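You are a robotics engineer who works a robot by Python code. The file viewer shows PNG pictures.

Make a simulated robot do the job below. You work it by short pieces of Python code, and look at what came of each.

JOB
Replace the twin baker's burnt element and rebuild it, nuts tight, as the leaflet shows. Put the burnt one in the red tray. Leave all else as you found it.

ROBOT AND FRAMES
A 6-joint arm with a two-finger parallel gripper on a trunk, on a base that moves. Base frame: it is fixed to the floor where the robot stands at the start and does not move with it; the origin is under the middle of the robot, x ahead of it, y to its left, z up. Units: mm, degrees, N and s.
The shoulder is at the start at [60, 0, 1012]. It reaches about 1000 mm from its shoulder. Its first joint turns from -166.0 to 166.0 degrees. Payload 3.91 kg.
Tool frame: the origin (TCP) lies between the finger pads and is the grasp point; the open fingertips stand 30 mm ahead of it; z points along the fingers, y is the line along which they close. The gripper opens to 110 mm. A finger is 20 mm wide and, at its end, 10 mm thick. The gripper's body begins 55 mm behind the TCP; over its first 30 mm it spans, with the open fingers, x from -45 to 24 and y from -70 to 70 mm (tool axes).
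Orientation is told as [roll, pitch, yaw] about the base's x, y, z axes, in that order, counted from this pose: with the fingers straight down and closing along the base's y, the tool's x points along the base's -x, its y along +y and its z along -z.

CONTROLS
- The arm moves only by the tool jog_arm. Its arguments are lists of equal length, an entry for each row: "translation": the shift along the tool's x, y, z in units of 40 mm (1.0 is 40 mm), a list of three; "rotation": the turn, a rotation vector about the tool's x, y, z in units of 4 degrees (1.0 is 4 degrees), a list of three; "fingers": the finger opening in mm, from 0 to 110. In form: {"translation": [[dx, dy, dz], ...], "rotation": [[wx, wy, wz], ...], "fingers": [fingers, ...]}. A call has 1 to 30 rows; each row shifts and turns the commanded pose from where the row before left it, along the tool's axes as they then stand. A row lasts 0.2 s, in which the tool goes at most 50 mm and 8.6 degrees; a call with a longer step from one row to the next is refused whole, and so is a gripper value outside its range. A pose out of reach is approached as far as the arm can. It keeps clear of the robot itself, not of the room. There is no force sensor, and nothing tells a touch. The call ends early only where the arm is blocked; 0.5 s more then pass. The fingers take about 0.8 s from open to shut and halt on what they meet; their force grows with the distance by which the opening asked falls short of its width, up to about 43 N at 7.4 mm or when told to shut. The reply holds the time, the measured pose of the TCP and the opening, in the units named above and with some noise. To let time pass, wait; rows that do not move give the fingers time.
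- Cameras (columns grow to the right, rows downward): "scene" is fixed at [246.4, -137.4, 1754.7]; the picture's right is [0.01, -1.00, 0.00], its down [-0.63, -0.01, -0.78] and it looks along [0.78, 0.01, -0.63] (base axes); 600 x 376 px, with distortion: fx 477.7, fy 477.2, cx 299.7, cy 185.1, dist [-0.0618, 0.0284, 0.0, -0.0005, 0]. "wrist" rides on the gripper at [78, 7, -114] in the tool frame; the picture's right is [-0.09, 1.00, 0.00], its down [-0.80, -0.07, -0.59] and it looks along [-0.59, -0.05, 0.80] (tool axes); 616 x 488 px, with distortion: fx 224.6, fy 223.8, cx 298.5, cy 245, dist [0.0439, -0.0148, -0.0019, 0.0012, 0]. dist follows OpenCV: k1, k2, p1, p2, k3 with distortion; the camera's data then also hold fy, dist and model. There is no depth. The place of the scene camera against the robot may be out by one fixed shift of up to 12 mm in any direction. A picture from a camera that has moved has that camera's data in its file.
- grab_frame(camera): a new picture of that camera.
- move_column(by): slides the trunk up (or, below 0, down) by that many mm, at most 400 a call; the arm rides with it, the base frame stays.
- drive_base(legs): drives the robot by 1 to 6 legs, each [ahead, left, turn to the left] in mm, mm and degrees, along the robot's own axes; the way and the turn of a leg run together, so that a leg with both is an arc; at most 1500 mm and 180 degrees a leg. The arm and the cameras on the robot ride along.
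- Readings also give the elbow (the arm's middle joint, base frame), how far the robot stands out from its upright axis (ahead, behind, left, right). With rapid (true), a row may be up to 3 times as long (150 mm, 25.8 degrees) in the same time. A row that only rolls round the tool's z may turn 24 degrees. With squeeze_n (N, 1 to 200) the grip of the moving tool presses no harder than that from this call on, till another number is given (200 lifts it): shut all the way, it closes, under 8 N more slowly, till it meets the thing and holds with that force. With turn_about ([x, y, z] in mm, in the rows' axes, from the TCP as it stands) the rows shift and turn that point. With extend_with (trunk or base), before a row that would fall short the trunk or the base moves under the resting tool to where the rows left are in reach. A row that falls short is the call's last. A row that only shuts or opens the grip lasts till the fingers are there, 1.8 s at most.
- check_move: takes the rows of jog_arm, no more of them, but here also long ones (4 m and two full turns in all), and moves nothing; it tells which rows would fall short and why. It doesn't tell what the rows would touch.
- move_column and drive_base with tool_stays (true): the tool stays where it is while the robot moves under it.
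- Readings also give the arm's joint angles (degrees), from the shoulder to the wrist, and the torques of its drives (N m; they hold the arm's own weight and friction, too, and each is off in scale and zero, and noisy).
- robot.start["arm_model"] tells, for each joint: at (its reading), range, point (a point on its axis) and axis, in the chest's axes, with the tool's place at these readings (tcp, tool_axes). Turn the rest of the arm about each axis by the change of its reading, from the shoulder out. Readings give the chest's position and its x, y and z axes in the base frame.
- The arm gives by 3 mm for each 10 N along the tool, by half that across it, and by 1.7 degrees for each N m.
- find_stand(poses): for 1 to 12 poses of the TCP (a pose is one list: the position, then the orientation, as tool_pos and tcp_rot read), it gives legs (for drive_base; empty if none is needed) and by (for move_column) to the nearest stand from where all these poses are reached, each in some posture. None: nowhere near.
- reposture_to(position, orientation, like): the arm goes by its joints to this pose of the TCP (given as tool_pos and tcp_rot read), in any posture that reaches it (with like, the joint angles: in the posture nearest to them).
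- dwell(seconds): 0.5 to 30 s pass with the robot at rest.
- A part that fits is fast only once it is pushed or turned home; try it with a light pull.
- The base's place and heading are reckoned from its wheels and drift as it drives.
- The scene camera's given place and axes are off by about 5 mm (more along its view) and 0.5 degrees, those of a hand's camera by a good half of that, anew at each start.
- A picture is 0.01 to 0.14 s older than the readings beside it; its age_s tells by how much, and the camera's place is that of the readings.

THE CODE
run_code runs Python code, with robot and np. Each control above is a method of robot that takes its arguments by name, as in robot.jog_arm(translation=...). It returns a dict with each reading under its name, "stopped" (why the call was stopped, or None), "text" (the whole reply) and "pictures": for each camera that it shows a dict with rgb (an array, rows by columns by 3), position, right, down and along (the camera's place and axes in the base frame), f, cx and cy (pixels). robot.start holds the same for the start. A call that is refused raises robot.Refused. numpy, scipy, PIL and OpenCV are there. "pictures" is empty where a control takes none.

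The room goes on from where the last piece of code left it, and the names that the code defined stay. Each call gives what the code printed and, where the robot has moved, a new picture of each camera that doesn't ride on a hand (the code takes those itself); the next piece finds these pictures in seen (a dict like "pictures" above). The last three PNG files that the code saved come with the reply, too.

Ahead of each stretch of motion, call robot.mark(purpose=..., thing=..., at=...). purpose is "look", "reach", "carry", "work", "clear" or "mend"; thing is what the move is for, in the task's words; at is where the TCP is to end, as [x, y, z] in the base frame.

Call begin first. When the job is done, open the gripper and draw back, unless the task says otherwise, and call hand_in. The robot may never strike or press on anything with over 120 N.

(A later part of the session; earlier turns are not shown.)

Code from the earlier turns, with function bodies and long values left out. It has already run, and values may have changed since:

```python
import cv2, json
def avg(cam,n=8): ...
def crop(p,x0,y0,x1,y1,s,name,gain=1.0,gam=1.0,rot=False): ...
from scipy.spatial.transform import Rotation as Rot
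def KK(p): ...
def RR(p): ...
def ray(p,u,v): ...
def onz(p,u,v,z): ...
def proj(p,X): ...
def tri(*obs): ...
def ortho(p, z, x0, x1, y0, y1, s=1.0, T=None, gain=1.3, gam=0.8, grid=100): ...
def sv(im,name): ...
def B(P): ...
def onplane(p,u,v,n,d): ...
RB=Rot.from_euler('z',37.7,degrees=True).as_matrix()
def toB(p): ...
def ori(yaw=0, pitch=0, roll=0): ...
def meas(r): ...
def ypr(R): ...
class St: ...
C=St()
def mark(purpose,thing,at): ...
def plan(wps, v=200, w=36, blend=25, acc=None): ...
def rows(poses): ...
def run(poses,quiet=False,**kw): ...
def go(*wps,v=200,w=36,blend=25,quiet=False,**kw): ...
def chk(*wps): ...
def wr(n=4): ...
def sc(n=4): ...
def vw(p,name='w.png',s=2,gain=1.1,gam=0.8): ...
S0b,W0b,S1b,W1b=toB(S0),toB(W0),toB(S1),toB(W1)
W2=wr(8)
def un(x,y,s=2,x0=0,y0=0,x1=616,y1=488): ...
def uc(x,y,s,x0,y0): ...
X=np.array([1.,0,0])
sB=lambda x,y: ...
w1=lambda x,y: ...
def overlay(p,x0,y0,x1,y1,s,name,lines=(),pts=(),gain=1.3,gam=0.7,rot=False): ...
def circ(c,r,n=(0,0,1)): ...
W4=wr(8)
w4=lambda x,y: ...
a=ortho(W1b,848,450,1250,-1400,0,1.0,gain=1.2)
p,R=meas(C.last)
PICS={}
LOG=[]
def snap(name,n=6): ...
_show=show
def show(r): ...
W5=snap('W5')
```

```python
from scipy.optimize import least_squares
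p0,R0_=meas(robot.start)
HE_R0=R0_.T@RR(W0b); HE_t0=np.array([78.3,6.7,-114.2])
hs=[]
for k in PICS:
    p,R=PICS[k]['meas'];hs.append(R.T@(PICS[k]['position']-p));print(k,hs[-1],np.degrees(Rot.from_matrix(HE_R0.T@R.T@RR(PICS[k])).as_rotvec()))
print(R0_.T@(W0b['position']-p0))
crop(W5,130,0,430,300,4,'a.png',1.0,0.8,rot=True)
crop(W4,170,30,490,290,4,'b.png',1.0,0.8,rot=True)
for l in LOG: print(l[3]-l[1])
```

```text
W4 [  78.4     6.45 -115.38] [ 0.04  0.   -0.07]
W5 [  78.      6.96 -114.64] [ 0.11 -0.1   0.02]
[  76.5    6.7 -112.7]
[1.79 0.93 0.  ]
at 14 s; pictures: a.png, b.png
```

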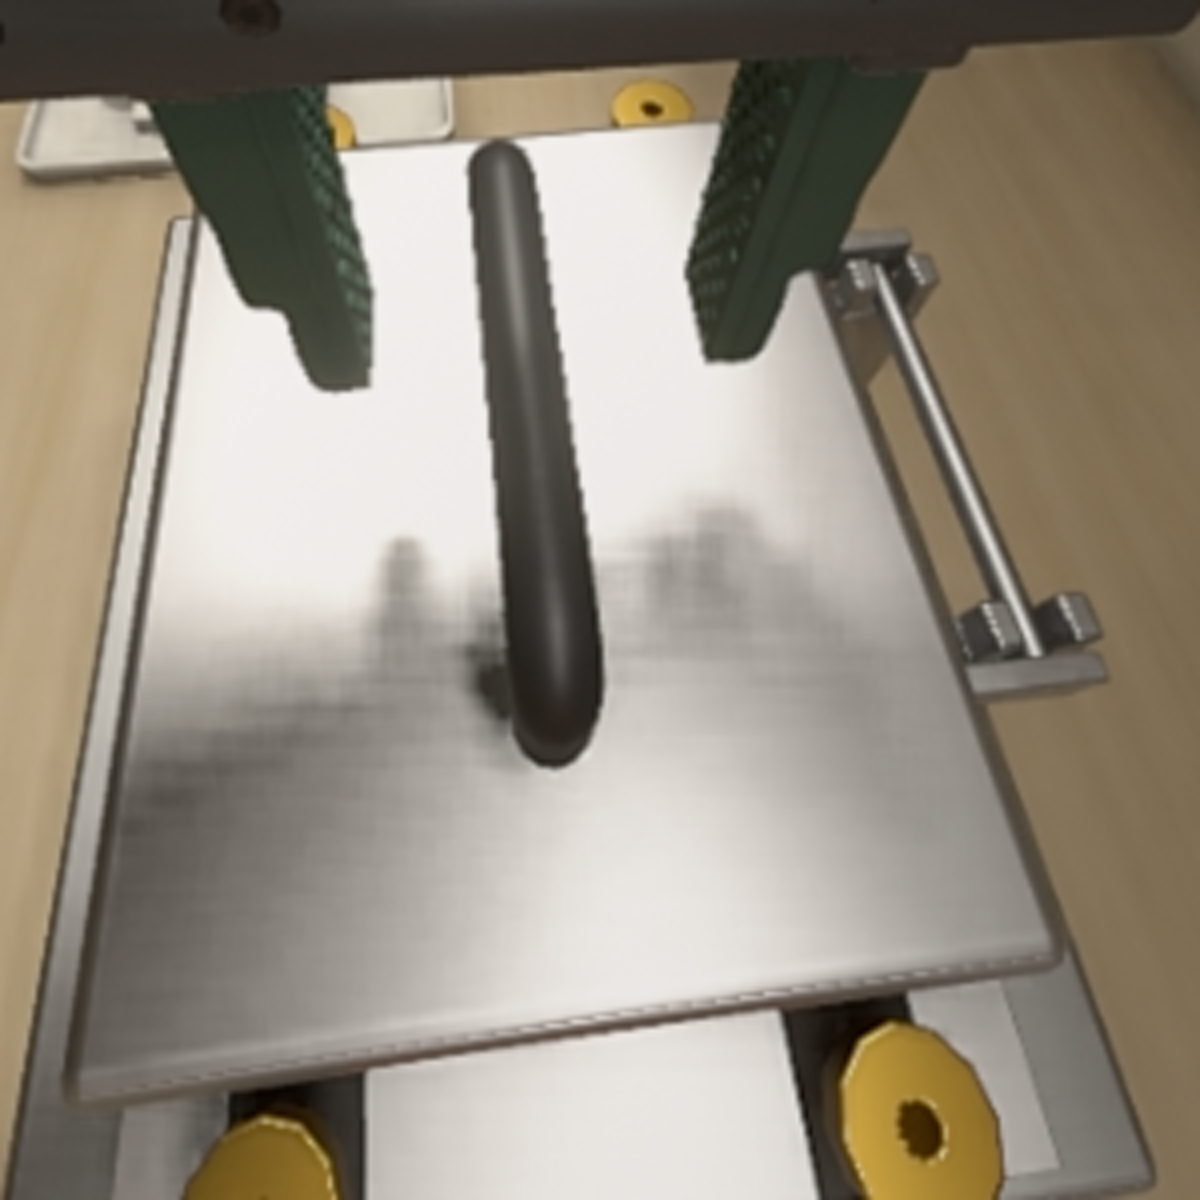

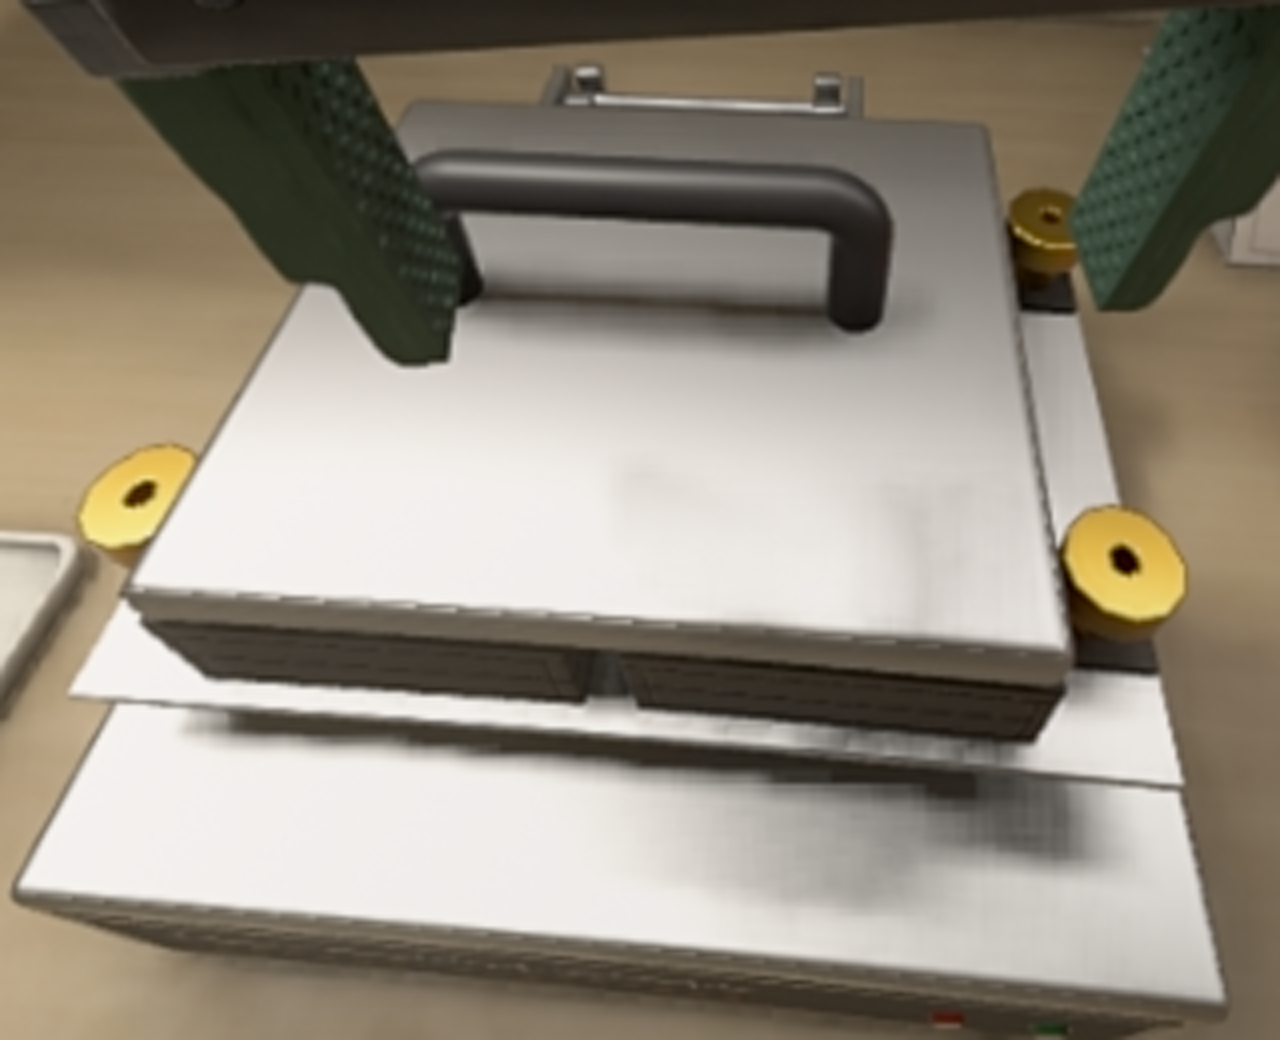

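```python
PICS['W1']=W1b;PICS['W2']=W2;PICS['S']=S0b
OBS=[]  # (pic, point, u, v, sigma)
def add(pic,pts,f,sig=0.5):
    for k,(x,y) in pts.items(): OBS.append((pic,k,*f(x,y),sig))
add('W5',dict(nBL0=(652,108),nBR0=(920,1130),lidFR=(75,1085),lidBR=(1056,955),sheetFL=(171,218),sheetBR=(1060,1168),baseBR=(1148,1178)),lambda x,y:un(x,y,4,130,0,430,300))
add('W4',dict(nFL0=(140,494),nFR0=(1124,560),nBR0=(1050,217),lidFR=(1063,648),lidBR=(984,127),lidBL=(412,104),lidFL=(132,588),sheetFL=(69,695),sheetFR=(1184,785),baseFL=(17,887),baseFR=(1222,1000),red=(948,1019),green=(1050,1031)),lambda x,y:un(x,y,4,170,30,490,290))
add('S',dict(nFL0=(367,655),nBL0=(196,440),nBR0=(820,125),nFR0=(1012,302),lidFL=(468,640),lidBL=(208,335),lidBR=(718,82),lidFR=(1008,350),sheetFL=(402,828),sheetFR=(1112,415),baseFL=(440,995),baseFR=(1195,535),red=(1070,690),green=(1130,652)),lambda x,y:uc(x,y,7,145,185))
add('W1',dict(lidFR=(672,518),sheetFR=(968,672),baseFR=(1045,855),red=(865,955),green=(965,943)),lambda x,y:un(x,y,6,410,160,616,360),0.8)
add('S',dict(leafBL=(355,1212),leafBR=(1185,785)),lambda x,y:uc(x,y,8,235,50))
add('W2',dict(leafBL=(366,821),leafBR=(949,753)),un,0.7)
add('W4',dict(leafBL=(1127,302)),lambda x,y:un(x,y,2.6,0,0,616,340),0.7)
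CAL=dict(w=np.zeros(6),s=np.zeros(6));PT={};DEV={}
def fix(p,d=None,e=None):
    if d is None: d=CAL['s'] if p['f']>400 else CAL['w']
    R=RR(p);q=dict(p);pos=np.array(p['position'])+R@d[:3];R=R@Rot.from_rotvec(np.radians(d[3:])).as_matrix()
    if e is not None: pos=pos+e[:3];R=Rot.from_rotvec(np.radians(e[3:])).as_matrix()@R
    q['position']=pos;q['right'],q['down'],q['along']=R.T;return q
def F(k): return fix(PICS[k],None,DEV.get(k))
EXTRA=[]
def ba(sp=0.4,sr=0.06,verbose=True):
    names=sorted({o[1] for o in OBS});names=[n for n in names if sum(o[1]==n for o in OBS)>1]
    ob=[o for o in OBS if o[1] in names];pk=sorted({o[0] for o in ob});wk=[k for k in pk if PICS[k]['f']<400]
    X0=np.array([tri(*[(F(o[0]),o[2],o[3]) for o in ob if o[1]==n])[0] for n in names])
    G={k:([names.index(o[1]) for o in ob if o[0]==k],np.array([o[2:4] for o in ob if o[0]==k]),np.array([o[4] for o in ob if o[0]==k])) for k in pk}
    def res(x,raw=False):
        E=x[12:12+6*len(wk)].reshape(-1,6);X=x[12+6*len(wk):].reshape(-1,3)
        r=[x[:3]/2,x[3:6]/0.25,x[6:9]/7,x[9:12]/0.4,(E/np.array([sp]*3+[sr]*3)).ravel()];rr={}
        for k in pk:
            q=fix(PICS[k],x[:6],E[wk.index(k)]) if k in wk else fix(PICS[k],x[6:12])
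            i,uv,sg=G[k];d=proj(q,X[i])-uv;rr[k]=d;r.append((d/sg[:,None]).ravel())
        for f in EXTRA: r.append(np.atleast_1d(f(x[:6],dict(zip(names,X)))).ravel())
        return rr if raw else np.concatenate(r)
    x0=np.concatenate([CAL['w'],CAL['s'],np.zeros(6*len(wk)),X0.ravel()])
    s=least_squares(res,x0,loss='soft_l1',f_scale=2,x_scale='jac');x=s.x
    sd=np.sqrt(np.diag(np.linalg.pinv(s.jac.T@s.jac)))
    CAL['w']=x[:6];CAL['s']=x[6:12]
    for i,k in enumerate(wk): DEV[k]=x[12+6*i:18+6*i]
    for i,n in enumerate(names): PT[n]=x[12+6*len(wk)+3*i:][:3]
    print('wrist',x[:6],'sd',sd[:6]);print('scene',x[6:12],'sd',sd[6:12])
    rr=res(x,True);print({k:round(float(np.sqrt((d**2).mean())),2) for k,d in rr.items()})
    for k,d in rr.items():
        for j,dd in zip(G[k][0],d):
            if np.linalg.norm(dd)>1.3: print('  big',k,names[j],dd)
    if verbose:
        for i,n in enumerate(names): print(n,PT[n],sd[12+6*len(wk)+3*i:][:3])
ba()
# fingertip inner corners in the tool frame
def toolcam(d=None):
    q=dict(W0b);q['position']=HE_t0;q['right'],q['down'],q['along']=HE_R0.T;return fix(q,CAL['w'] if d is None else d)
tc=toolcam()
for q in [(370,386),(707,361),(373,292),(686,274)]: print(onz(tc,*un(*q,4,130,0,430,300),30))
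for q in [(449,360),(1098,309),(459,282),(1071,229)]: print(onz(tc,*un(*q,4,170,30,490,290),30))
```

```text
wrist [ 1.72 -2.68  0.24  0.05  0.18 -0.24] sd [0.95 1.43 1.25 0.2  0.19 0.14]
scene [ 2.84 -7.26  7.52 -0.27  0.2   0.68] sd [4.35 4.61 4.9  0.22 0.22 0.23]
{'S': 0.39, 'W1': 0.3, 'W2': 0.17, 'W4': 0.31, 'W5': 5.18}
  big W5 sheetFL [-12.52  10.54]
baseFL [ 679.49 -457.86  928.1 ] [0.94 1.26 2.92]
baseFR [ 683.9  -743.41  925.76] [1.03 1.07 2.37]
green [ 677.54 -710.49  895.81] [1.06 1.02 2.57]
leafBL [ 974.87 -848.32  852.46] [2.17 1.55 2.3 ]
leafBR [  971.15 -1260.39   861.7 ] [13.26 11.21 11.49]
lidBL [ 882.5  -500.71 1011.36] [2.13 1.33 2.85]
lidBR [ 890.36 -696.25 1007.3 ] [1.59 1.17 2.89]
lidFL [ 719.92 -503.96 1012.53] [0.95 1.23 2.57]
lidFR [ 724.74 -697.49 1008.87] [0.65 0.87 2.22]
nBL0 [ 858.47 -480.97  996.67] [1.3  1.51 2.66]
nBR0 [ 863.43 -717.55  993.13] [1.29 1.31 2.9 ]
nFL0 [ 746.2  -482.1   998.25] [1.05 1.25 2.62]
nFR0 [ 749.12 -717.28  997.76] [2.24 1.8  4.56]
red [ 677.35 -685.67  895.21] [1.03 0.96 2.63]
sheetFL [ 710.37 -470.66  965.22] [1.09 1.41 2.86]
sheetFR [ 716.07 -733.22  960.48] [0.97 1.04 2.33]
[ 9.36 29.32 30.  ]
[  9.55 -29.56  30.  ]
[-9.7  29.13 30.  ]
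[ -8.7 -29.4  30. ]
[ 9.51 56.44 30.  ]
[  9.34 -56.56  30.  ]
[-5.75 56.59 30.  ]
[ -7.58 -56.71  30.  ]
at 14 s; pictures: none, as the robot has not moved
```

```python
OBS[:]=[o for o in OBS if not(o[0]=='W5' and o[1]=='sheetFL')]
add('W5',dict(baseFL=(171,218)),lambda x,y:un(x,y,4,130,0,430,300),0.8)
TIPS=[un(370,386,4,130,0,430,300),un(707,361,4,130,0,430,300),un(449,360,4,170,30,490,290),un(1098,309,4,170,30,490,290)]
def tipc(d,X):
    tc=toolcam(d);a,b,c,e=[onz(tc,*q,30) for q in TIPS]
    return np.array([(a[1]+b[1])/2/0.3,(c[1]+e[1])/2/0.3,((c[1]-e[1])-(a[1]-b[1])-54)/0.6,(c[0]-e[0])/0.5,(a[0]+b[0]+c[0]+e[0])/4-9.5])
EXTRA[:]=[tipc]
ba()
f4=F('W4');f5=F('W5')
# handle: mid line from its two silhouettes
def plane(p,a,b):
    o,d1=ray(p,*a);_,d2=ray(p,*b);n=np.cross(d1,d2);n/=np.linalg.norm(n);return n,n@o
u4=lambda x,y:un(x,y,4,170,30,490,290);u5=lambda x,y:un(x,y,4,130,0,430,300)
n1,d1=plane(f4,u4(500,(150+213)/2),u4(800,(167+227)/2));n2,d2=plane(f5,u5((474+543)/2,220),u5((505+595)/2,600))
for v in(-560,-600,-640): print(np.linalg.solve(np.array([n1,n2,[0,1,0]]),[d1,d2,v]))
print(onz(f4,*u4(855,315),1010),onz(f4,*u4(460,290),1010),onz(f5,*u5(553,722),1010))
print('pin',tri((f4,*u4(843,110)),(f5,*u5(1036,655))), tri((f4,*u4(825,80)),(f5,*u5(1072,612))))
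```

```text
wrist [ 1.56 -2.62  0.82  0.04  0.27 -0.2 ] sd [0.6  0.87 0.91 0.18 0.18 0.12]
scene [ 0.46 -6.85  4.74 -0.25  0.29  0.68] sd [4.28 4.32 4.58 0.21 0.22 0.22]
{'S': 0.3, 'W1': 0.21, 'W2': 0.19, 'W4': 0.21, 'W5': 0.34}
baseFL [ 680.09 -456.92  927.2 ] [0.82 1.15 2.17]
baseFR [ 684.47 -742.95  925.3 ] [0.9  0.87 1.75]
green [ 678.11 -709.98  895.3 ] [0.93 0.85 1.94]
leafBL [ 975.27 -847.84  852.46] [1.97 1.36 1.91]
leafBR [  965.4  -1254.57   867.54] [12.24 10.3  10.75]
lidBL [ 884.05 -499.82 1010.51] [1.99 1.25 2.27]
lidBR [ 889.54 -695.65 1008.1 ] [1.27 0.85 2.14]
lidFL [ 720.89 -502.93 1011.5 ] [0.87 1.19 1.97]
lidFR [ 724.93 -697.13 1009.27] [0.57 0.6  1.37]
nBL0 [ 858.3  -480.14  995.95] [1.05 1.36 1.95]
nBR0 [ 862.82 -716.86  993.95] [1.   0.95 2.12]
nFL0 [ 747.27 -480.99  997.26] [0.96 1.19 1.98]
nFR0 [ 749.93 -717.12  996.91] [2.2  1.69 4.31]
red [ 677.92 -685.14  894.72] [0.91 0.79 2.  ]
sheetFL [ 712.46 -467.75  962.82] [0.85 1.2  2.1 ]
sheetFR [ 716.6  -732.78  960.18] [0.86 0.83 1.7 ]
[ 805.49 -560.   1053.62]
[ 805.95 -600.   1053.21]
[ 806.41 -640.   1052.79]
[ 804.96 -653.98 1010.  ] [ 805.31 -543.68 1010.  ] [ 806.7 -654.3 1010. ]
pin (array([ 914.7 , -648.21,  992.28]), array([0.49, 0.49])) (array([ 922.14, -641.3 , 1000.14]), array([0.08, 0.08]))
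at 14 s; pictures: none, as the robot has not moved
```

```python
def toolof(p):
    R=RR(p)@HE_R0.T;return np.array(p['position'])-R@HE_t0,R
for k in('W4','W5'):
    p,R=toolof(PICS[k]);print(p-PICS[k]['cmd'][0],np.degrees(Rot.from_matrix(R@PICS[k]['cmd'][1].T).as_rotvec()))
C.p=C.p+np.array([1.3,1.5,0.6])
def grip(w,n=1,**kw):
    return run([(C.p,C.R,w)]*n,**kw)
LIDG=np.array([805.8,-599,1058]);YB=1.0
mark('reach','lid handle',LIDG)
go((LIDG,ori(90+YB),40),v=90)
grip(0)
L0=snap('L0')
mark('carry','lid',[900,-300,930])
go((LIDG+[0,0,20],None,0,40),(LIDG+[0,0,42],None,0,70))
L1=snap('L1');crop(L0,0,0,616,340,2.0,'a.png',1.0,0.75,rot=True);crop(L1,0,0,616,340,2.0,'w.png',1.0,0.75,rot=True)
```

```text
[0.45 2.31 1.88] [-0.15  0.01 -0.17]
[1.75 1.   0.29] [-0.01 -0.06 -0.17]
t15.1 pos [ 804.95 -599.   1057.  ] ypr [90.7 -0.1 -0. ] err [-0.85 -0.   -1.  ] [-0.1 -0.  -0.3] w 39.7 
   J [-10.9, 35.0, 0.0, 67.9, -0.1, 77.2, -80.2] tq [-1.16, -27.36, 0.94, -6.84, -1.01, -0.13, -0.01] 
t15.9 pos [ 804.44 -598.36 1057.3 ] ypr [90.7 -0.1  0.1] err [-1.36  0.64 -0.7 ] [-0.1  0.1 -0.3] w 15.5 
   J [-11.0, 35.0, 0.0, 67.9, -0.1, 77.3, -80.1] tq [-0.2, -26.87, 0.7, -7.88, -1.11, -0.4, -0.09] 
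t17.3 pos [ 807.11 -600.3  1100.4 ] ypr [90.7 -0.1  0.1] err [ 1.31 -1.3   0.4 ] [-0.1  0.1 -0.3] w 15.5 
   J [-10.8, 33.3, 0.0, 63.5, -0.1, 83.4, -80.3] tq [-0.29, -34.66, 0.93, -10.82, -1.81, -0.16, -0.13]
at 17 s; pictures: scene, a.png, w.png
```

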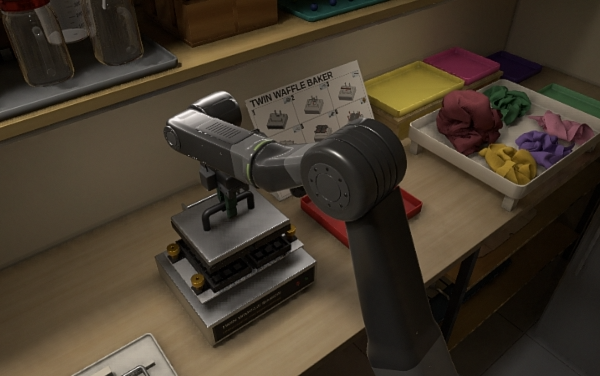

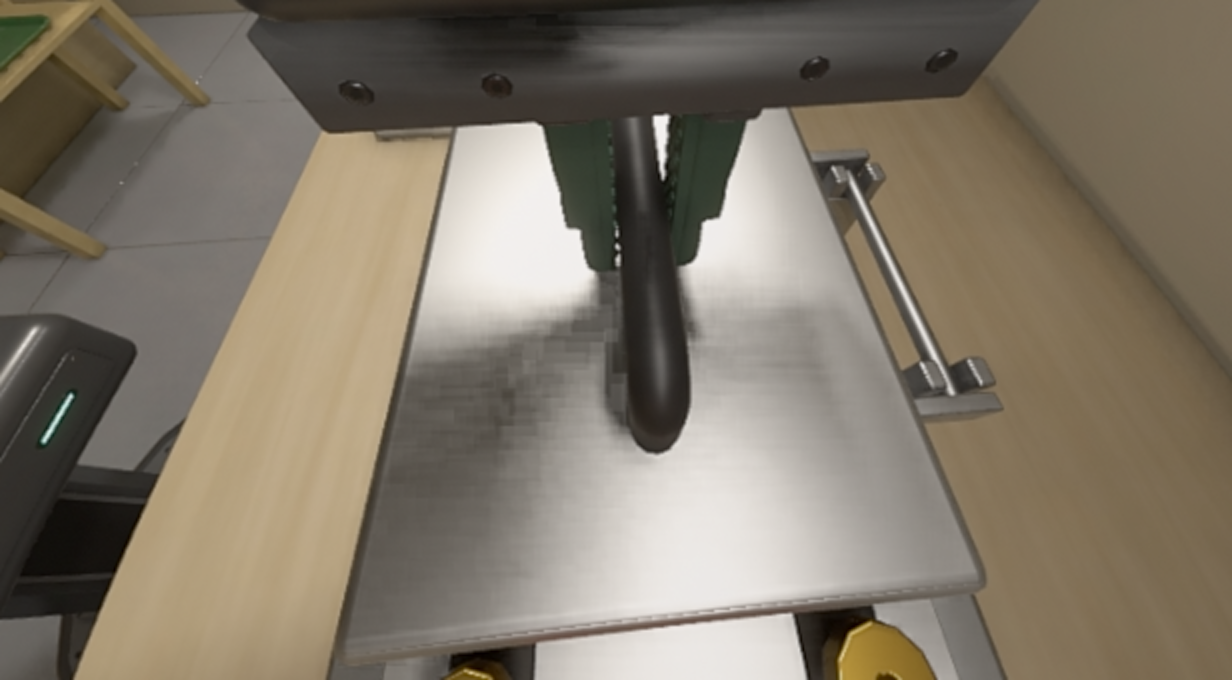

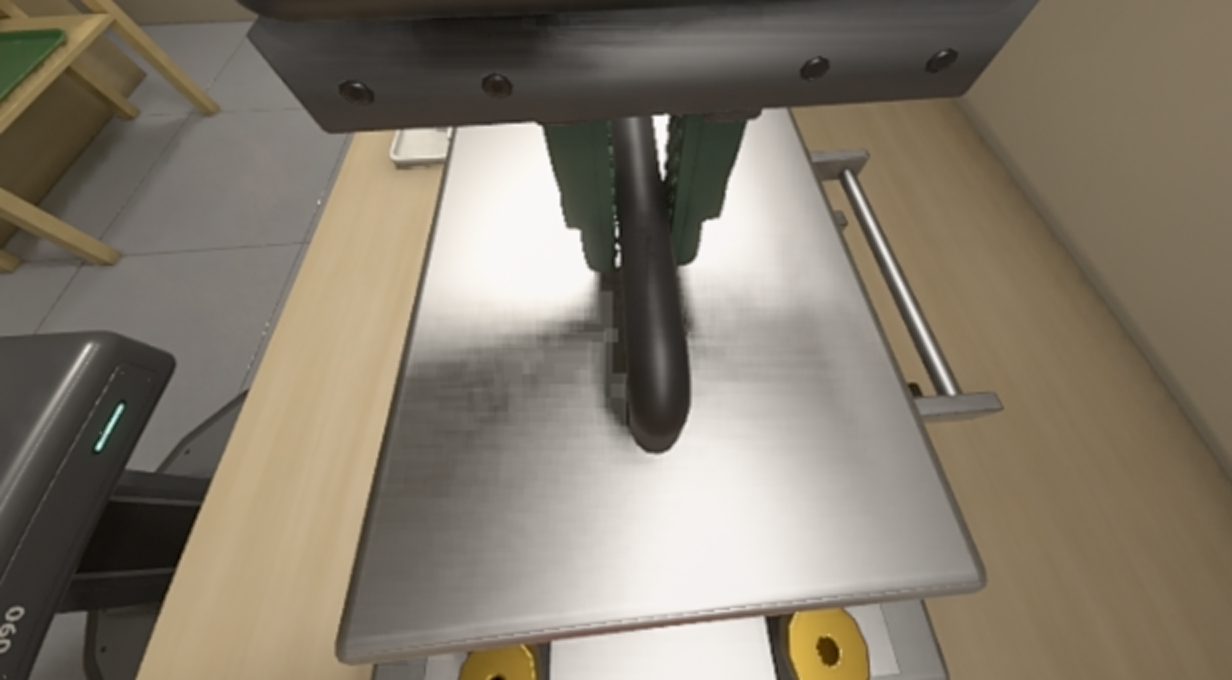

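```python
S2=sc(10);PICS['S2']=S2
crop(S2,145,175,325,345,7,'a.png',1.8,0.6)
fs=fix(S2)
c=np.array([724,-505.5])
overlay(fs,190,245,250,315,16,'b.png',pts=[[c[0],c[1],z] for z in range(960,1060,10)],gain=2,gam=0.6)
print(onplane(f4,*u4(1035,742),X,728),onplane(f4,*u4(1063,690),X,728),onplane(f4,*u4(205,678),X,724),onplane(f4,*u4(140,620),X,724))
```

```text
[ 728.   -705.09  937.79] [ 728.   -704.17  976.77] [ 724.   -485.85  941.98] [ 724.   -488.11  982.31]
at 17 s; pictures: a.png, b.png
```

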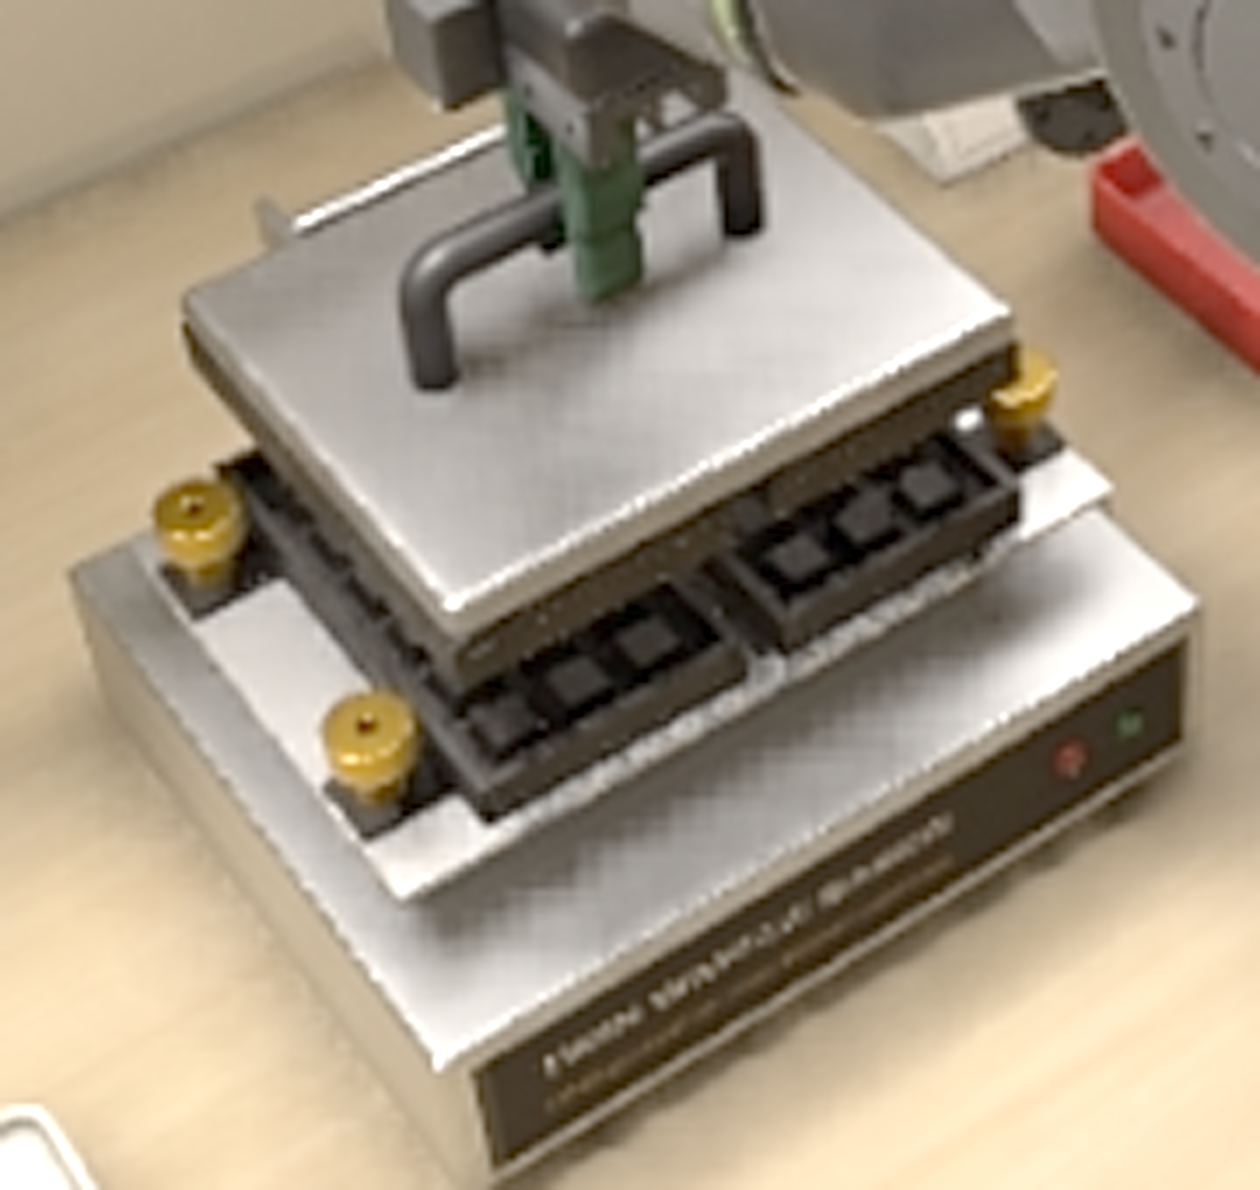

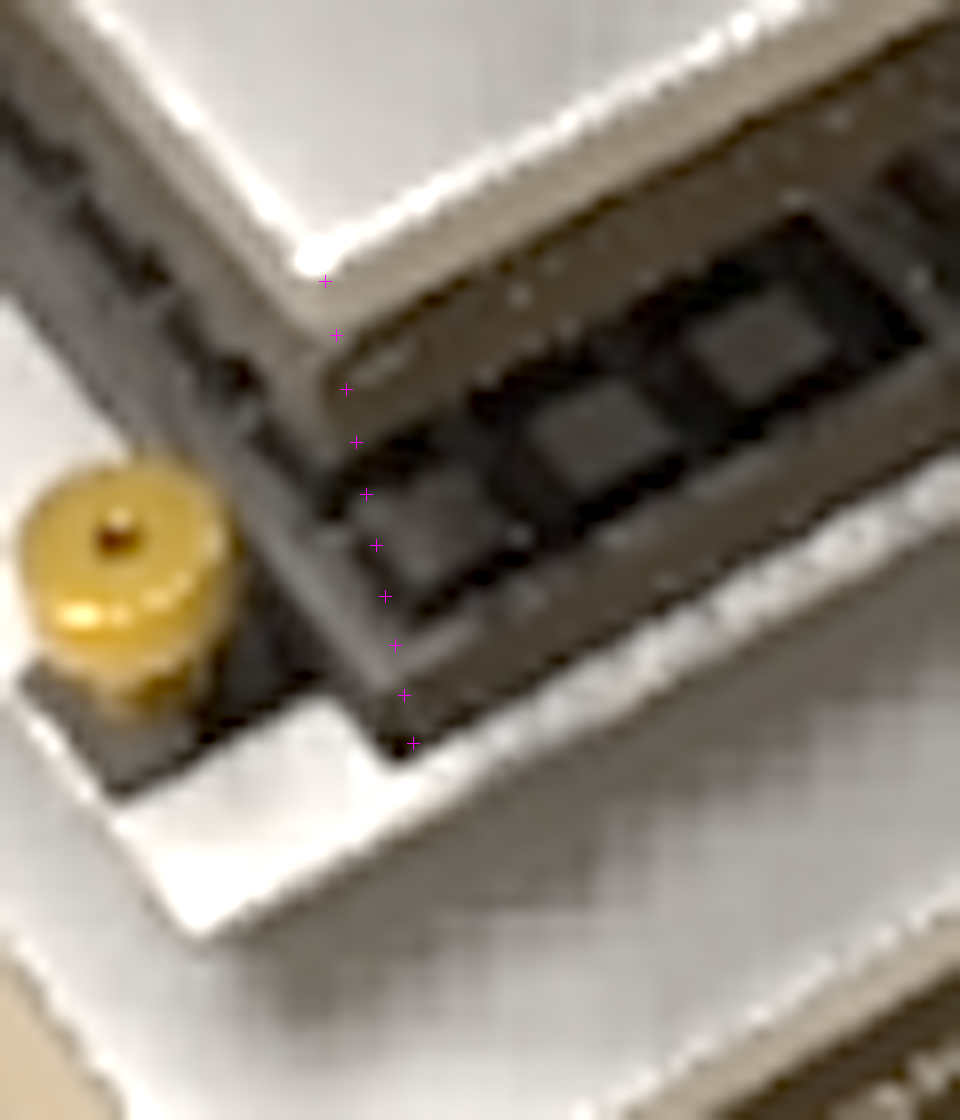

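```python
LIDP=np.array([895,-305,931.])
chk((LIDP+[0,0,5],))
go(([885,-320,1100],None,0,200),(LIDP+[0,0,40],None,0,160),(LIDP+[0,0,6],None,0,50),blend=40)
L2=snap('L2');crop(L2,0,0,616,340,2.0,'w.png',1.0,0.75,rot=True)
p,R=toolof(L2);print(p-C.p)
```

```text
every row is in reach
t21.4 pos [ 895.83 -305.13  937.7 ] ypr [90.7 -0.1  0.1] err [ 0.83 -0.13  0.7 ] [-0.1  0.1 -0.3] w 15.5 
   J [-32.8, 63.9, 0.0, 34.3, 0.0, 81.9, -58.3] tq [-0.45, -51.5, 1.03, -11.14, -1.81, -0.04, -0.08] 
[ 0.83 -0.62 -0.45]
at 21 s; pictures: scene, w.png
```

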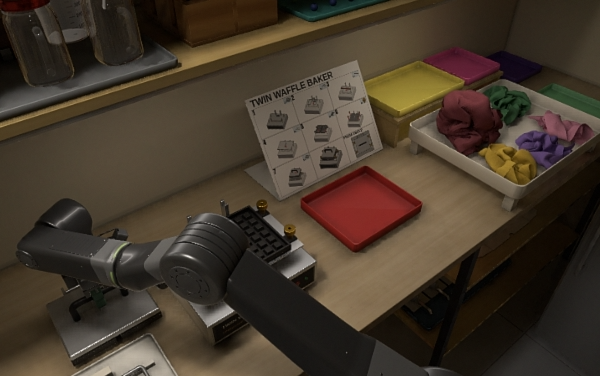

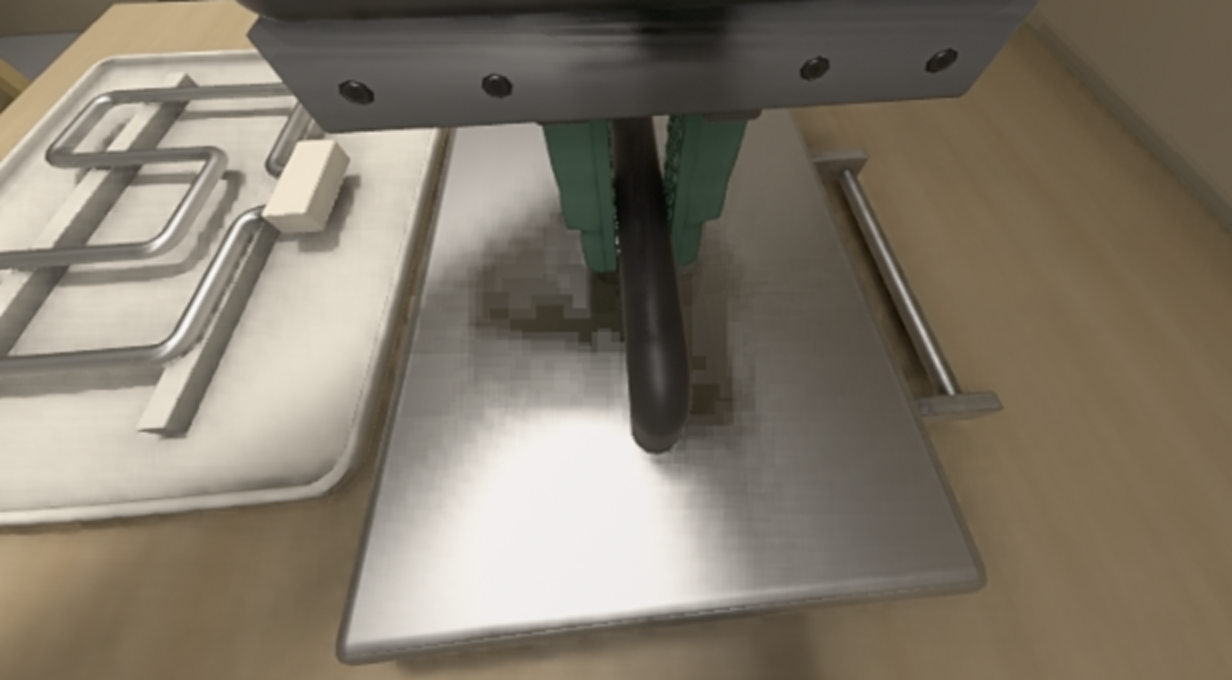

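```python
SH=np.array([258.,-636.])
def fz(r,r0):
    # rough upward force on the tool from the change of shoulder and elbow torques
    p=C.p[:2];el=(RB.T@np.array(r['elbow']))[:2];a=np.array([np.linalg.norm(p-SH),np.linalg.norm(p-SH)-np.linalg.norm(el-SH)])/1000
    d=np.array(r['joint torques'])[[1,3]]-np.array(r0['joint torques'])[[1,3]];wt=np.array([1/0.8,1/0.5])**2
    return float((a*wt)@d/((a*wt)@a))
def touch(step,maxd,thr,r0=None):
    r0=r0 or C.last;z0=C.p[2]
    while z0-C.p[2]<maxd-1e-6:
        r=run([(C.p-[0,0,step],C.R,C.w)],quiet=True);f=fz(r,r0)
        print('z %.1f dz %.1f F %.1f'%(C.p[2],meas(r)[0][2]-C.p[2],f),r['joint torques'],r['width'])
        if f>thr: return True
    return False
touch(3,15,6)
```

```text
z 934.0 dz -1.1 F 0.3 [-0.41, -51.88, 1.06, -10.57, -1.76, -0.09, -0.08] 15.5
z 931.0 dz -1.3 F 0.2 [-0.18, -51.33, 0.88, -11.12, -1.8, 0.05, -0.16] 15.5
z 928.0 dz 0.1 F 1.7 [-0.08, -50.67, 1.12, -10.27, -1.73, -0.17, -0.16] 15.5
z 925.0 dz 3.1 F 11.5 [0.83, -42.18, 1.02, -7.94, -1.42, 0.24, -0.13] 15.5
at 24 s; pictures: scene
```

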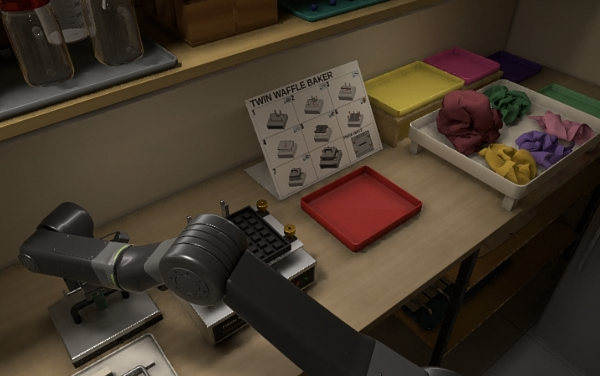

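```python
LIDP[2]=928.4
mark('clear','lid',LIDP+[0,0,70])
grip(46,quiet=True)
L3=snap('L3')
mark('reach','back left nut',[858,-480,1013])
go((LIDP+[0,0,60],None,46,150),([880,-360,1060],ori(60),46),([858,-480,1085],ori(0),46),v=220,w=41,blend=30)
N0=snap('N0');crop(N0,0,0,616,340,2.6,'w.png',1.1,0.7,rot=True)
print(toolof(N0)[0]-C.p)
```

```text
t27.9 pos [ 857.88 -481.3  1085.6 ] ypr [-0.1 -0.2  0.1] err [-0.12 -1.3   0.6 ] [ 0.1  0.2 -0.1] w 45.6 
   J [-20.7, 43.1, 0.0, 49.6, 0.2, 87.2, 20.4] tq [-1.1, -32.83, 1.11, -6.83, -1.1, -0.1, -0.14] 
[ 0.28 -1.95  1.24]
at 28 s; pictures: scene, w.png
```

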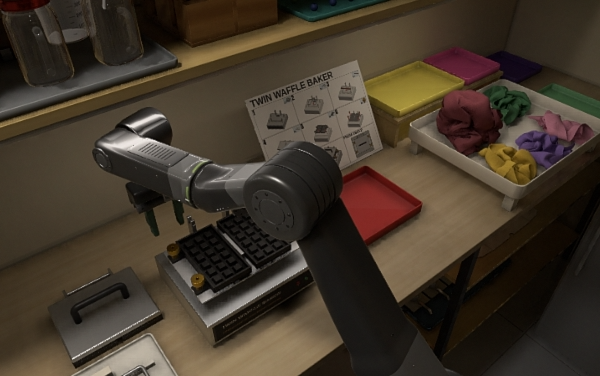

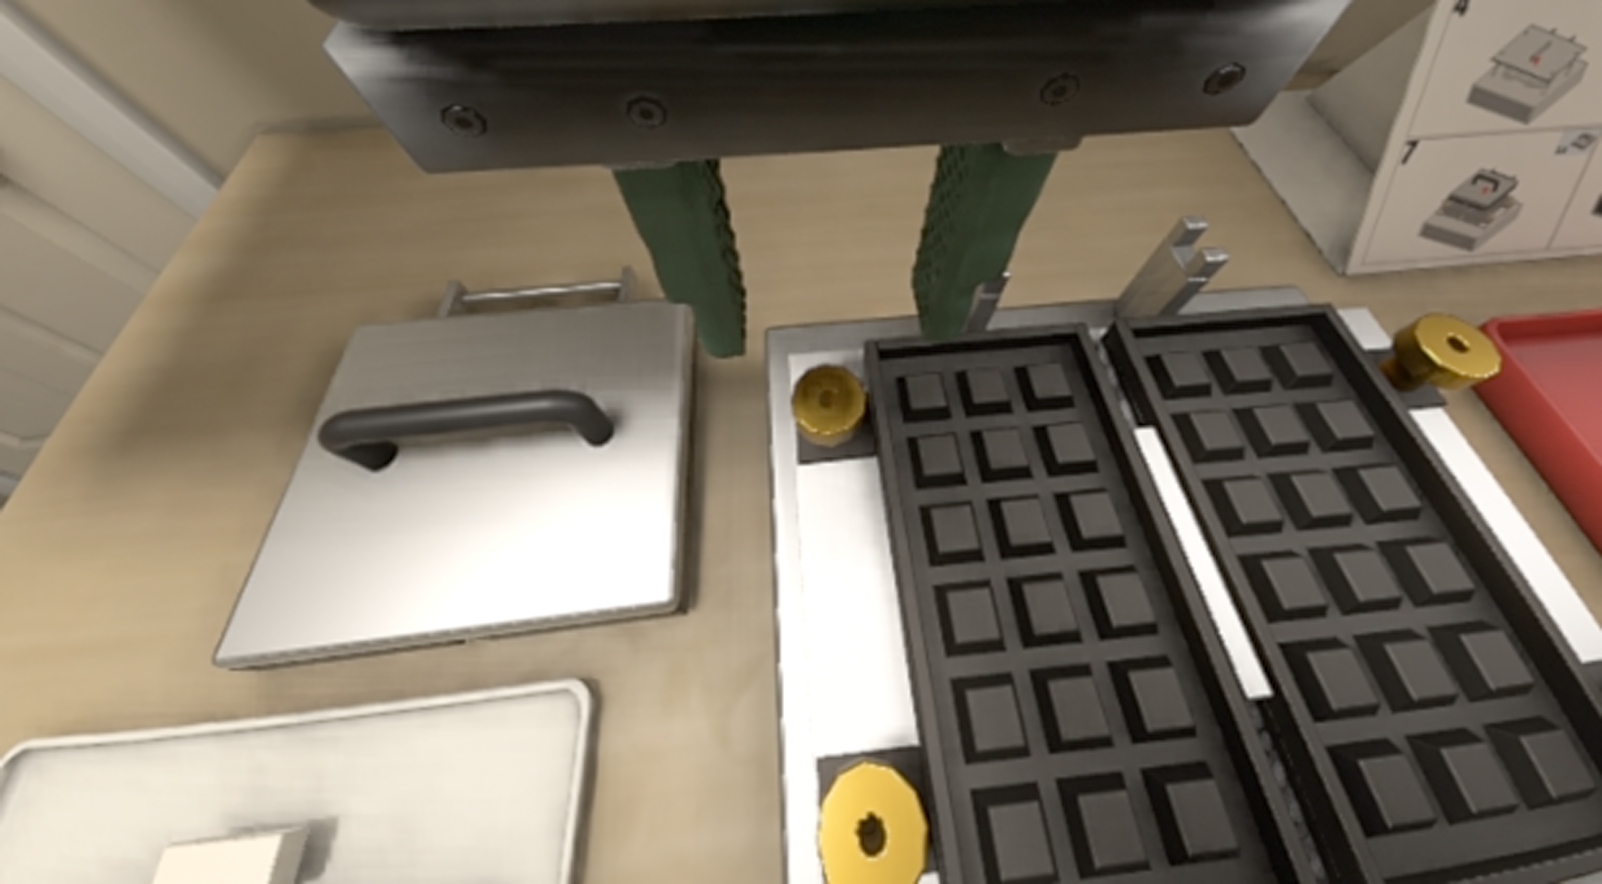

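```python
def yawnow():
    # unwrapped yaw from the last joint readings
    J=C.last['joint angles'];y=ypr(C.R)[0];e=-J[6]-J[0];return y+360*np.round((e-y)/360)
def spin(dy,w=None,dz=0,rate=24,tail=0):
    n=int(np.ceil(abs(dy)/(rate-0.01)));out=[]
    for i in range(1,n+1):
        out.append((C.p+[0,0,dz*i/n],Rot.from_euler('z',dy*i/n,degrees=True).as_matrix()@C.R,C.w if w is None else w))
    return out+[out[-1]]*tail
try:
    print(robot.check_move(**rows(spin(-147,46,-48)))['text'])
except Exception as e: print(e)
go(([858,-480,1037],ori(-147),46),w=42)
N1=snap('N1');crop(N1,0,0,616,340,2.6,'w.png',1.1,0.7,rot=True)
print(toolof(N1)[0]-C.p)
```

```text
every row is in reach
t32.0 pos [ 858.54 -480.93 1036.2 ] ypr [-147.2    0.3    0.2] err [ 0.54 -0.93 -0.8 ] [-0.33  0.14 -0.2 ] w 45.6 
   J [-20.9, 45.0, 0.0, 54.5, -0.2, 80.6, 167.7] tq [-0.13, -33.37, 1.01, -6.57, -0.99, -0.12, -0.16] 
[-0.19 -1.27  0.71]
at 32 s; pictures: scene, w.png
```

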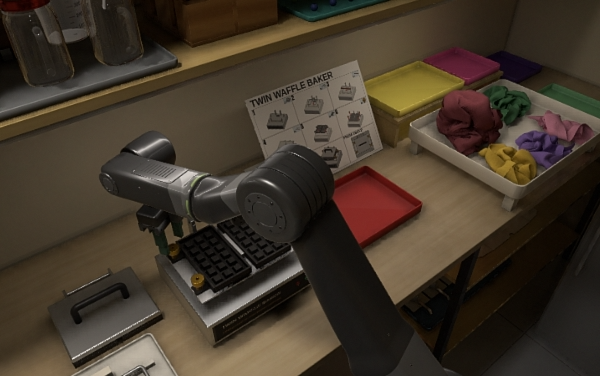

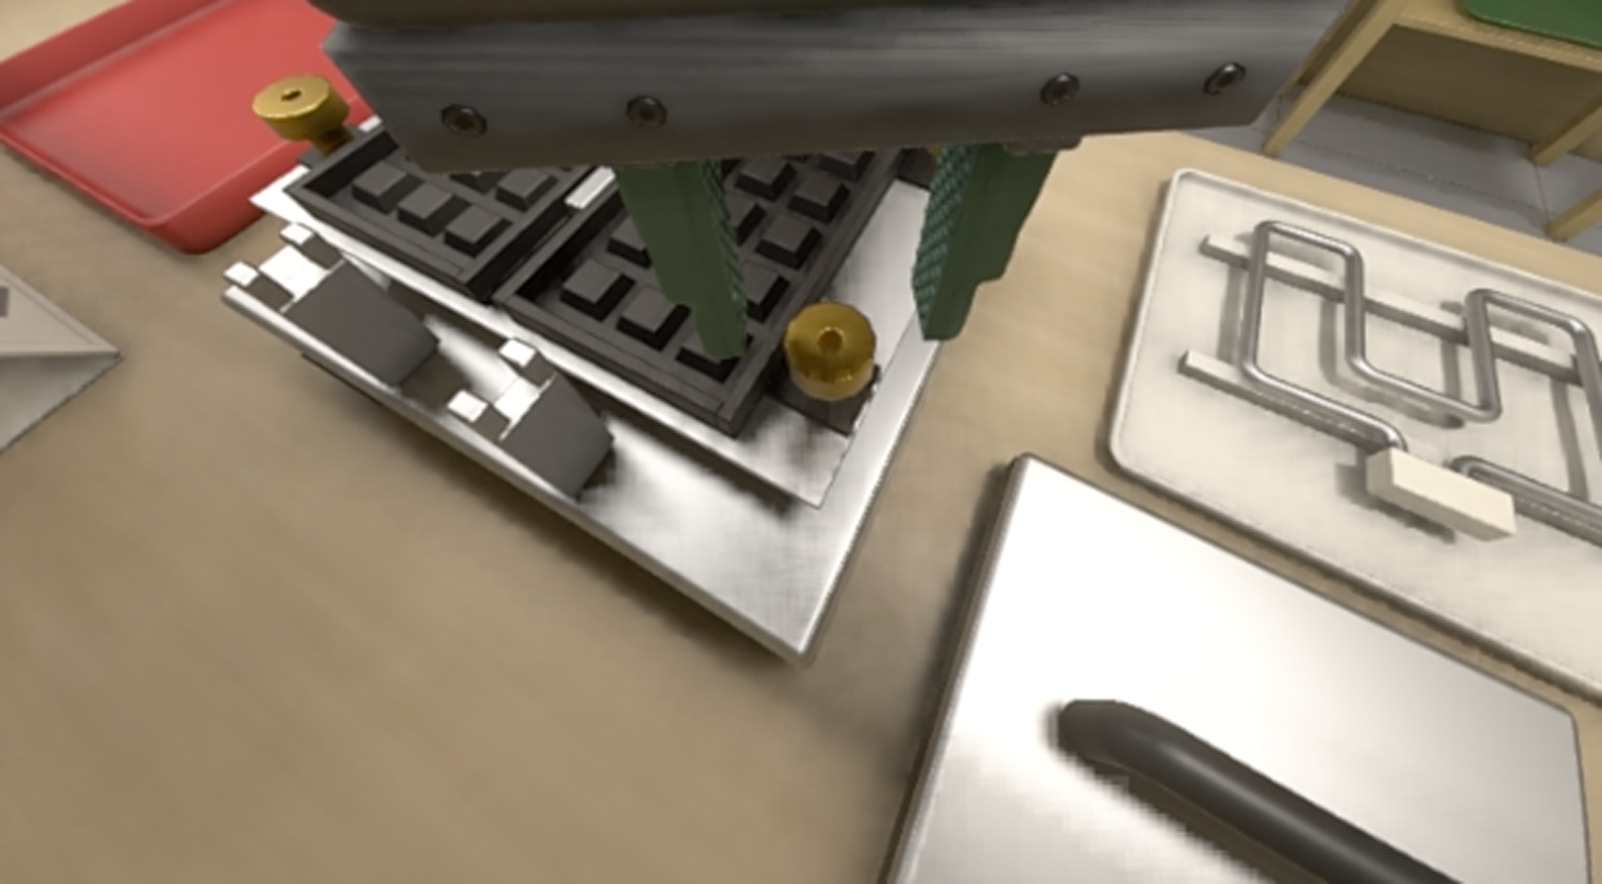

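```python
def montage(items,name,h=10,s=12,cols=6,gain=1.1,gam=0.7):
    # items: (pic,label,u,v); raw orientation; marker at (u,v), ticks each pixel
    T=[]
    for pic,lab,u,v in items:
        p=PICS[pic];n=2*h*s;g=(np.arange(n)+0.5)/s-h
        mu,mv=np.meshgrid(u+g,v+g)
        im=cv2.remap(p['rgb'].astype(np.float32),mu.astype(np.float32),mv.astype(np.float32),cv2.INTER_CUBIC)
        im=(np.clip(im*gain/255,0,1)**gam*255).astype(np.uint8).copy();c=n//2
        for a,b in[((c-14,c),(c-5,c)),((c+5,c),(c+14,c)),((c,c-14),(c,c-5)),((c,c+5),(c,c+14))]: cv2.line(im,a,b,(255,0,255),1)
        cv2.putText(im,pic+' '+lab,(3,14),0,0.5,(0,255,255),1);im[:1]=0;im[:,:1]=0;T.append(im)
    while len(T)%cols: T.append(np.zeros_like(T[0]))
    sv(np.vstack([np.hstack(T[i:i+cols]) for i in range(0,len(T),cols)]),name)
uw=lambda x,y:un(x,y,2.6,0,0,616,340)
def items(pic,d,f=uw): return [(pic,k,*f(*xy)) for k,xy in d.items()]
IT=items('N0',dict(nBL0=(828,399),nFL0=(871,833),nBR0=(1458,345),sheetBL=(789,353),sheetBR=(1367,308),plLBL=(865,342),plLBR=(1087,324),plRBL=(1111,322),plRBR=(1329,304),finBL=(1135,429),finBR=(1154,427),leafBL=(1345,274),forkRB=(1193,222),forkRF=(1216,255),baseBL=(768,330)))+\
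 items('N1',dict(nBL0=(830,341),nBR0=(291,95),sheetBL=(820,506),sheetBR=(249,201),plLBL=(723,421),plLBR=(494,301),plRBL=(461,284),plRBR=(283,189),finBL=(580,209),finBR=(565,203),leafBL=(121,355),forkRB=(241,273),forkRF=(297,234),baseBL=(803,655)))
montage(IT,'a.png')
```

```text
at 32 s; pictures: a.png
```

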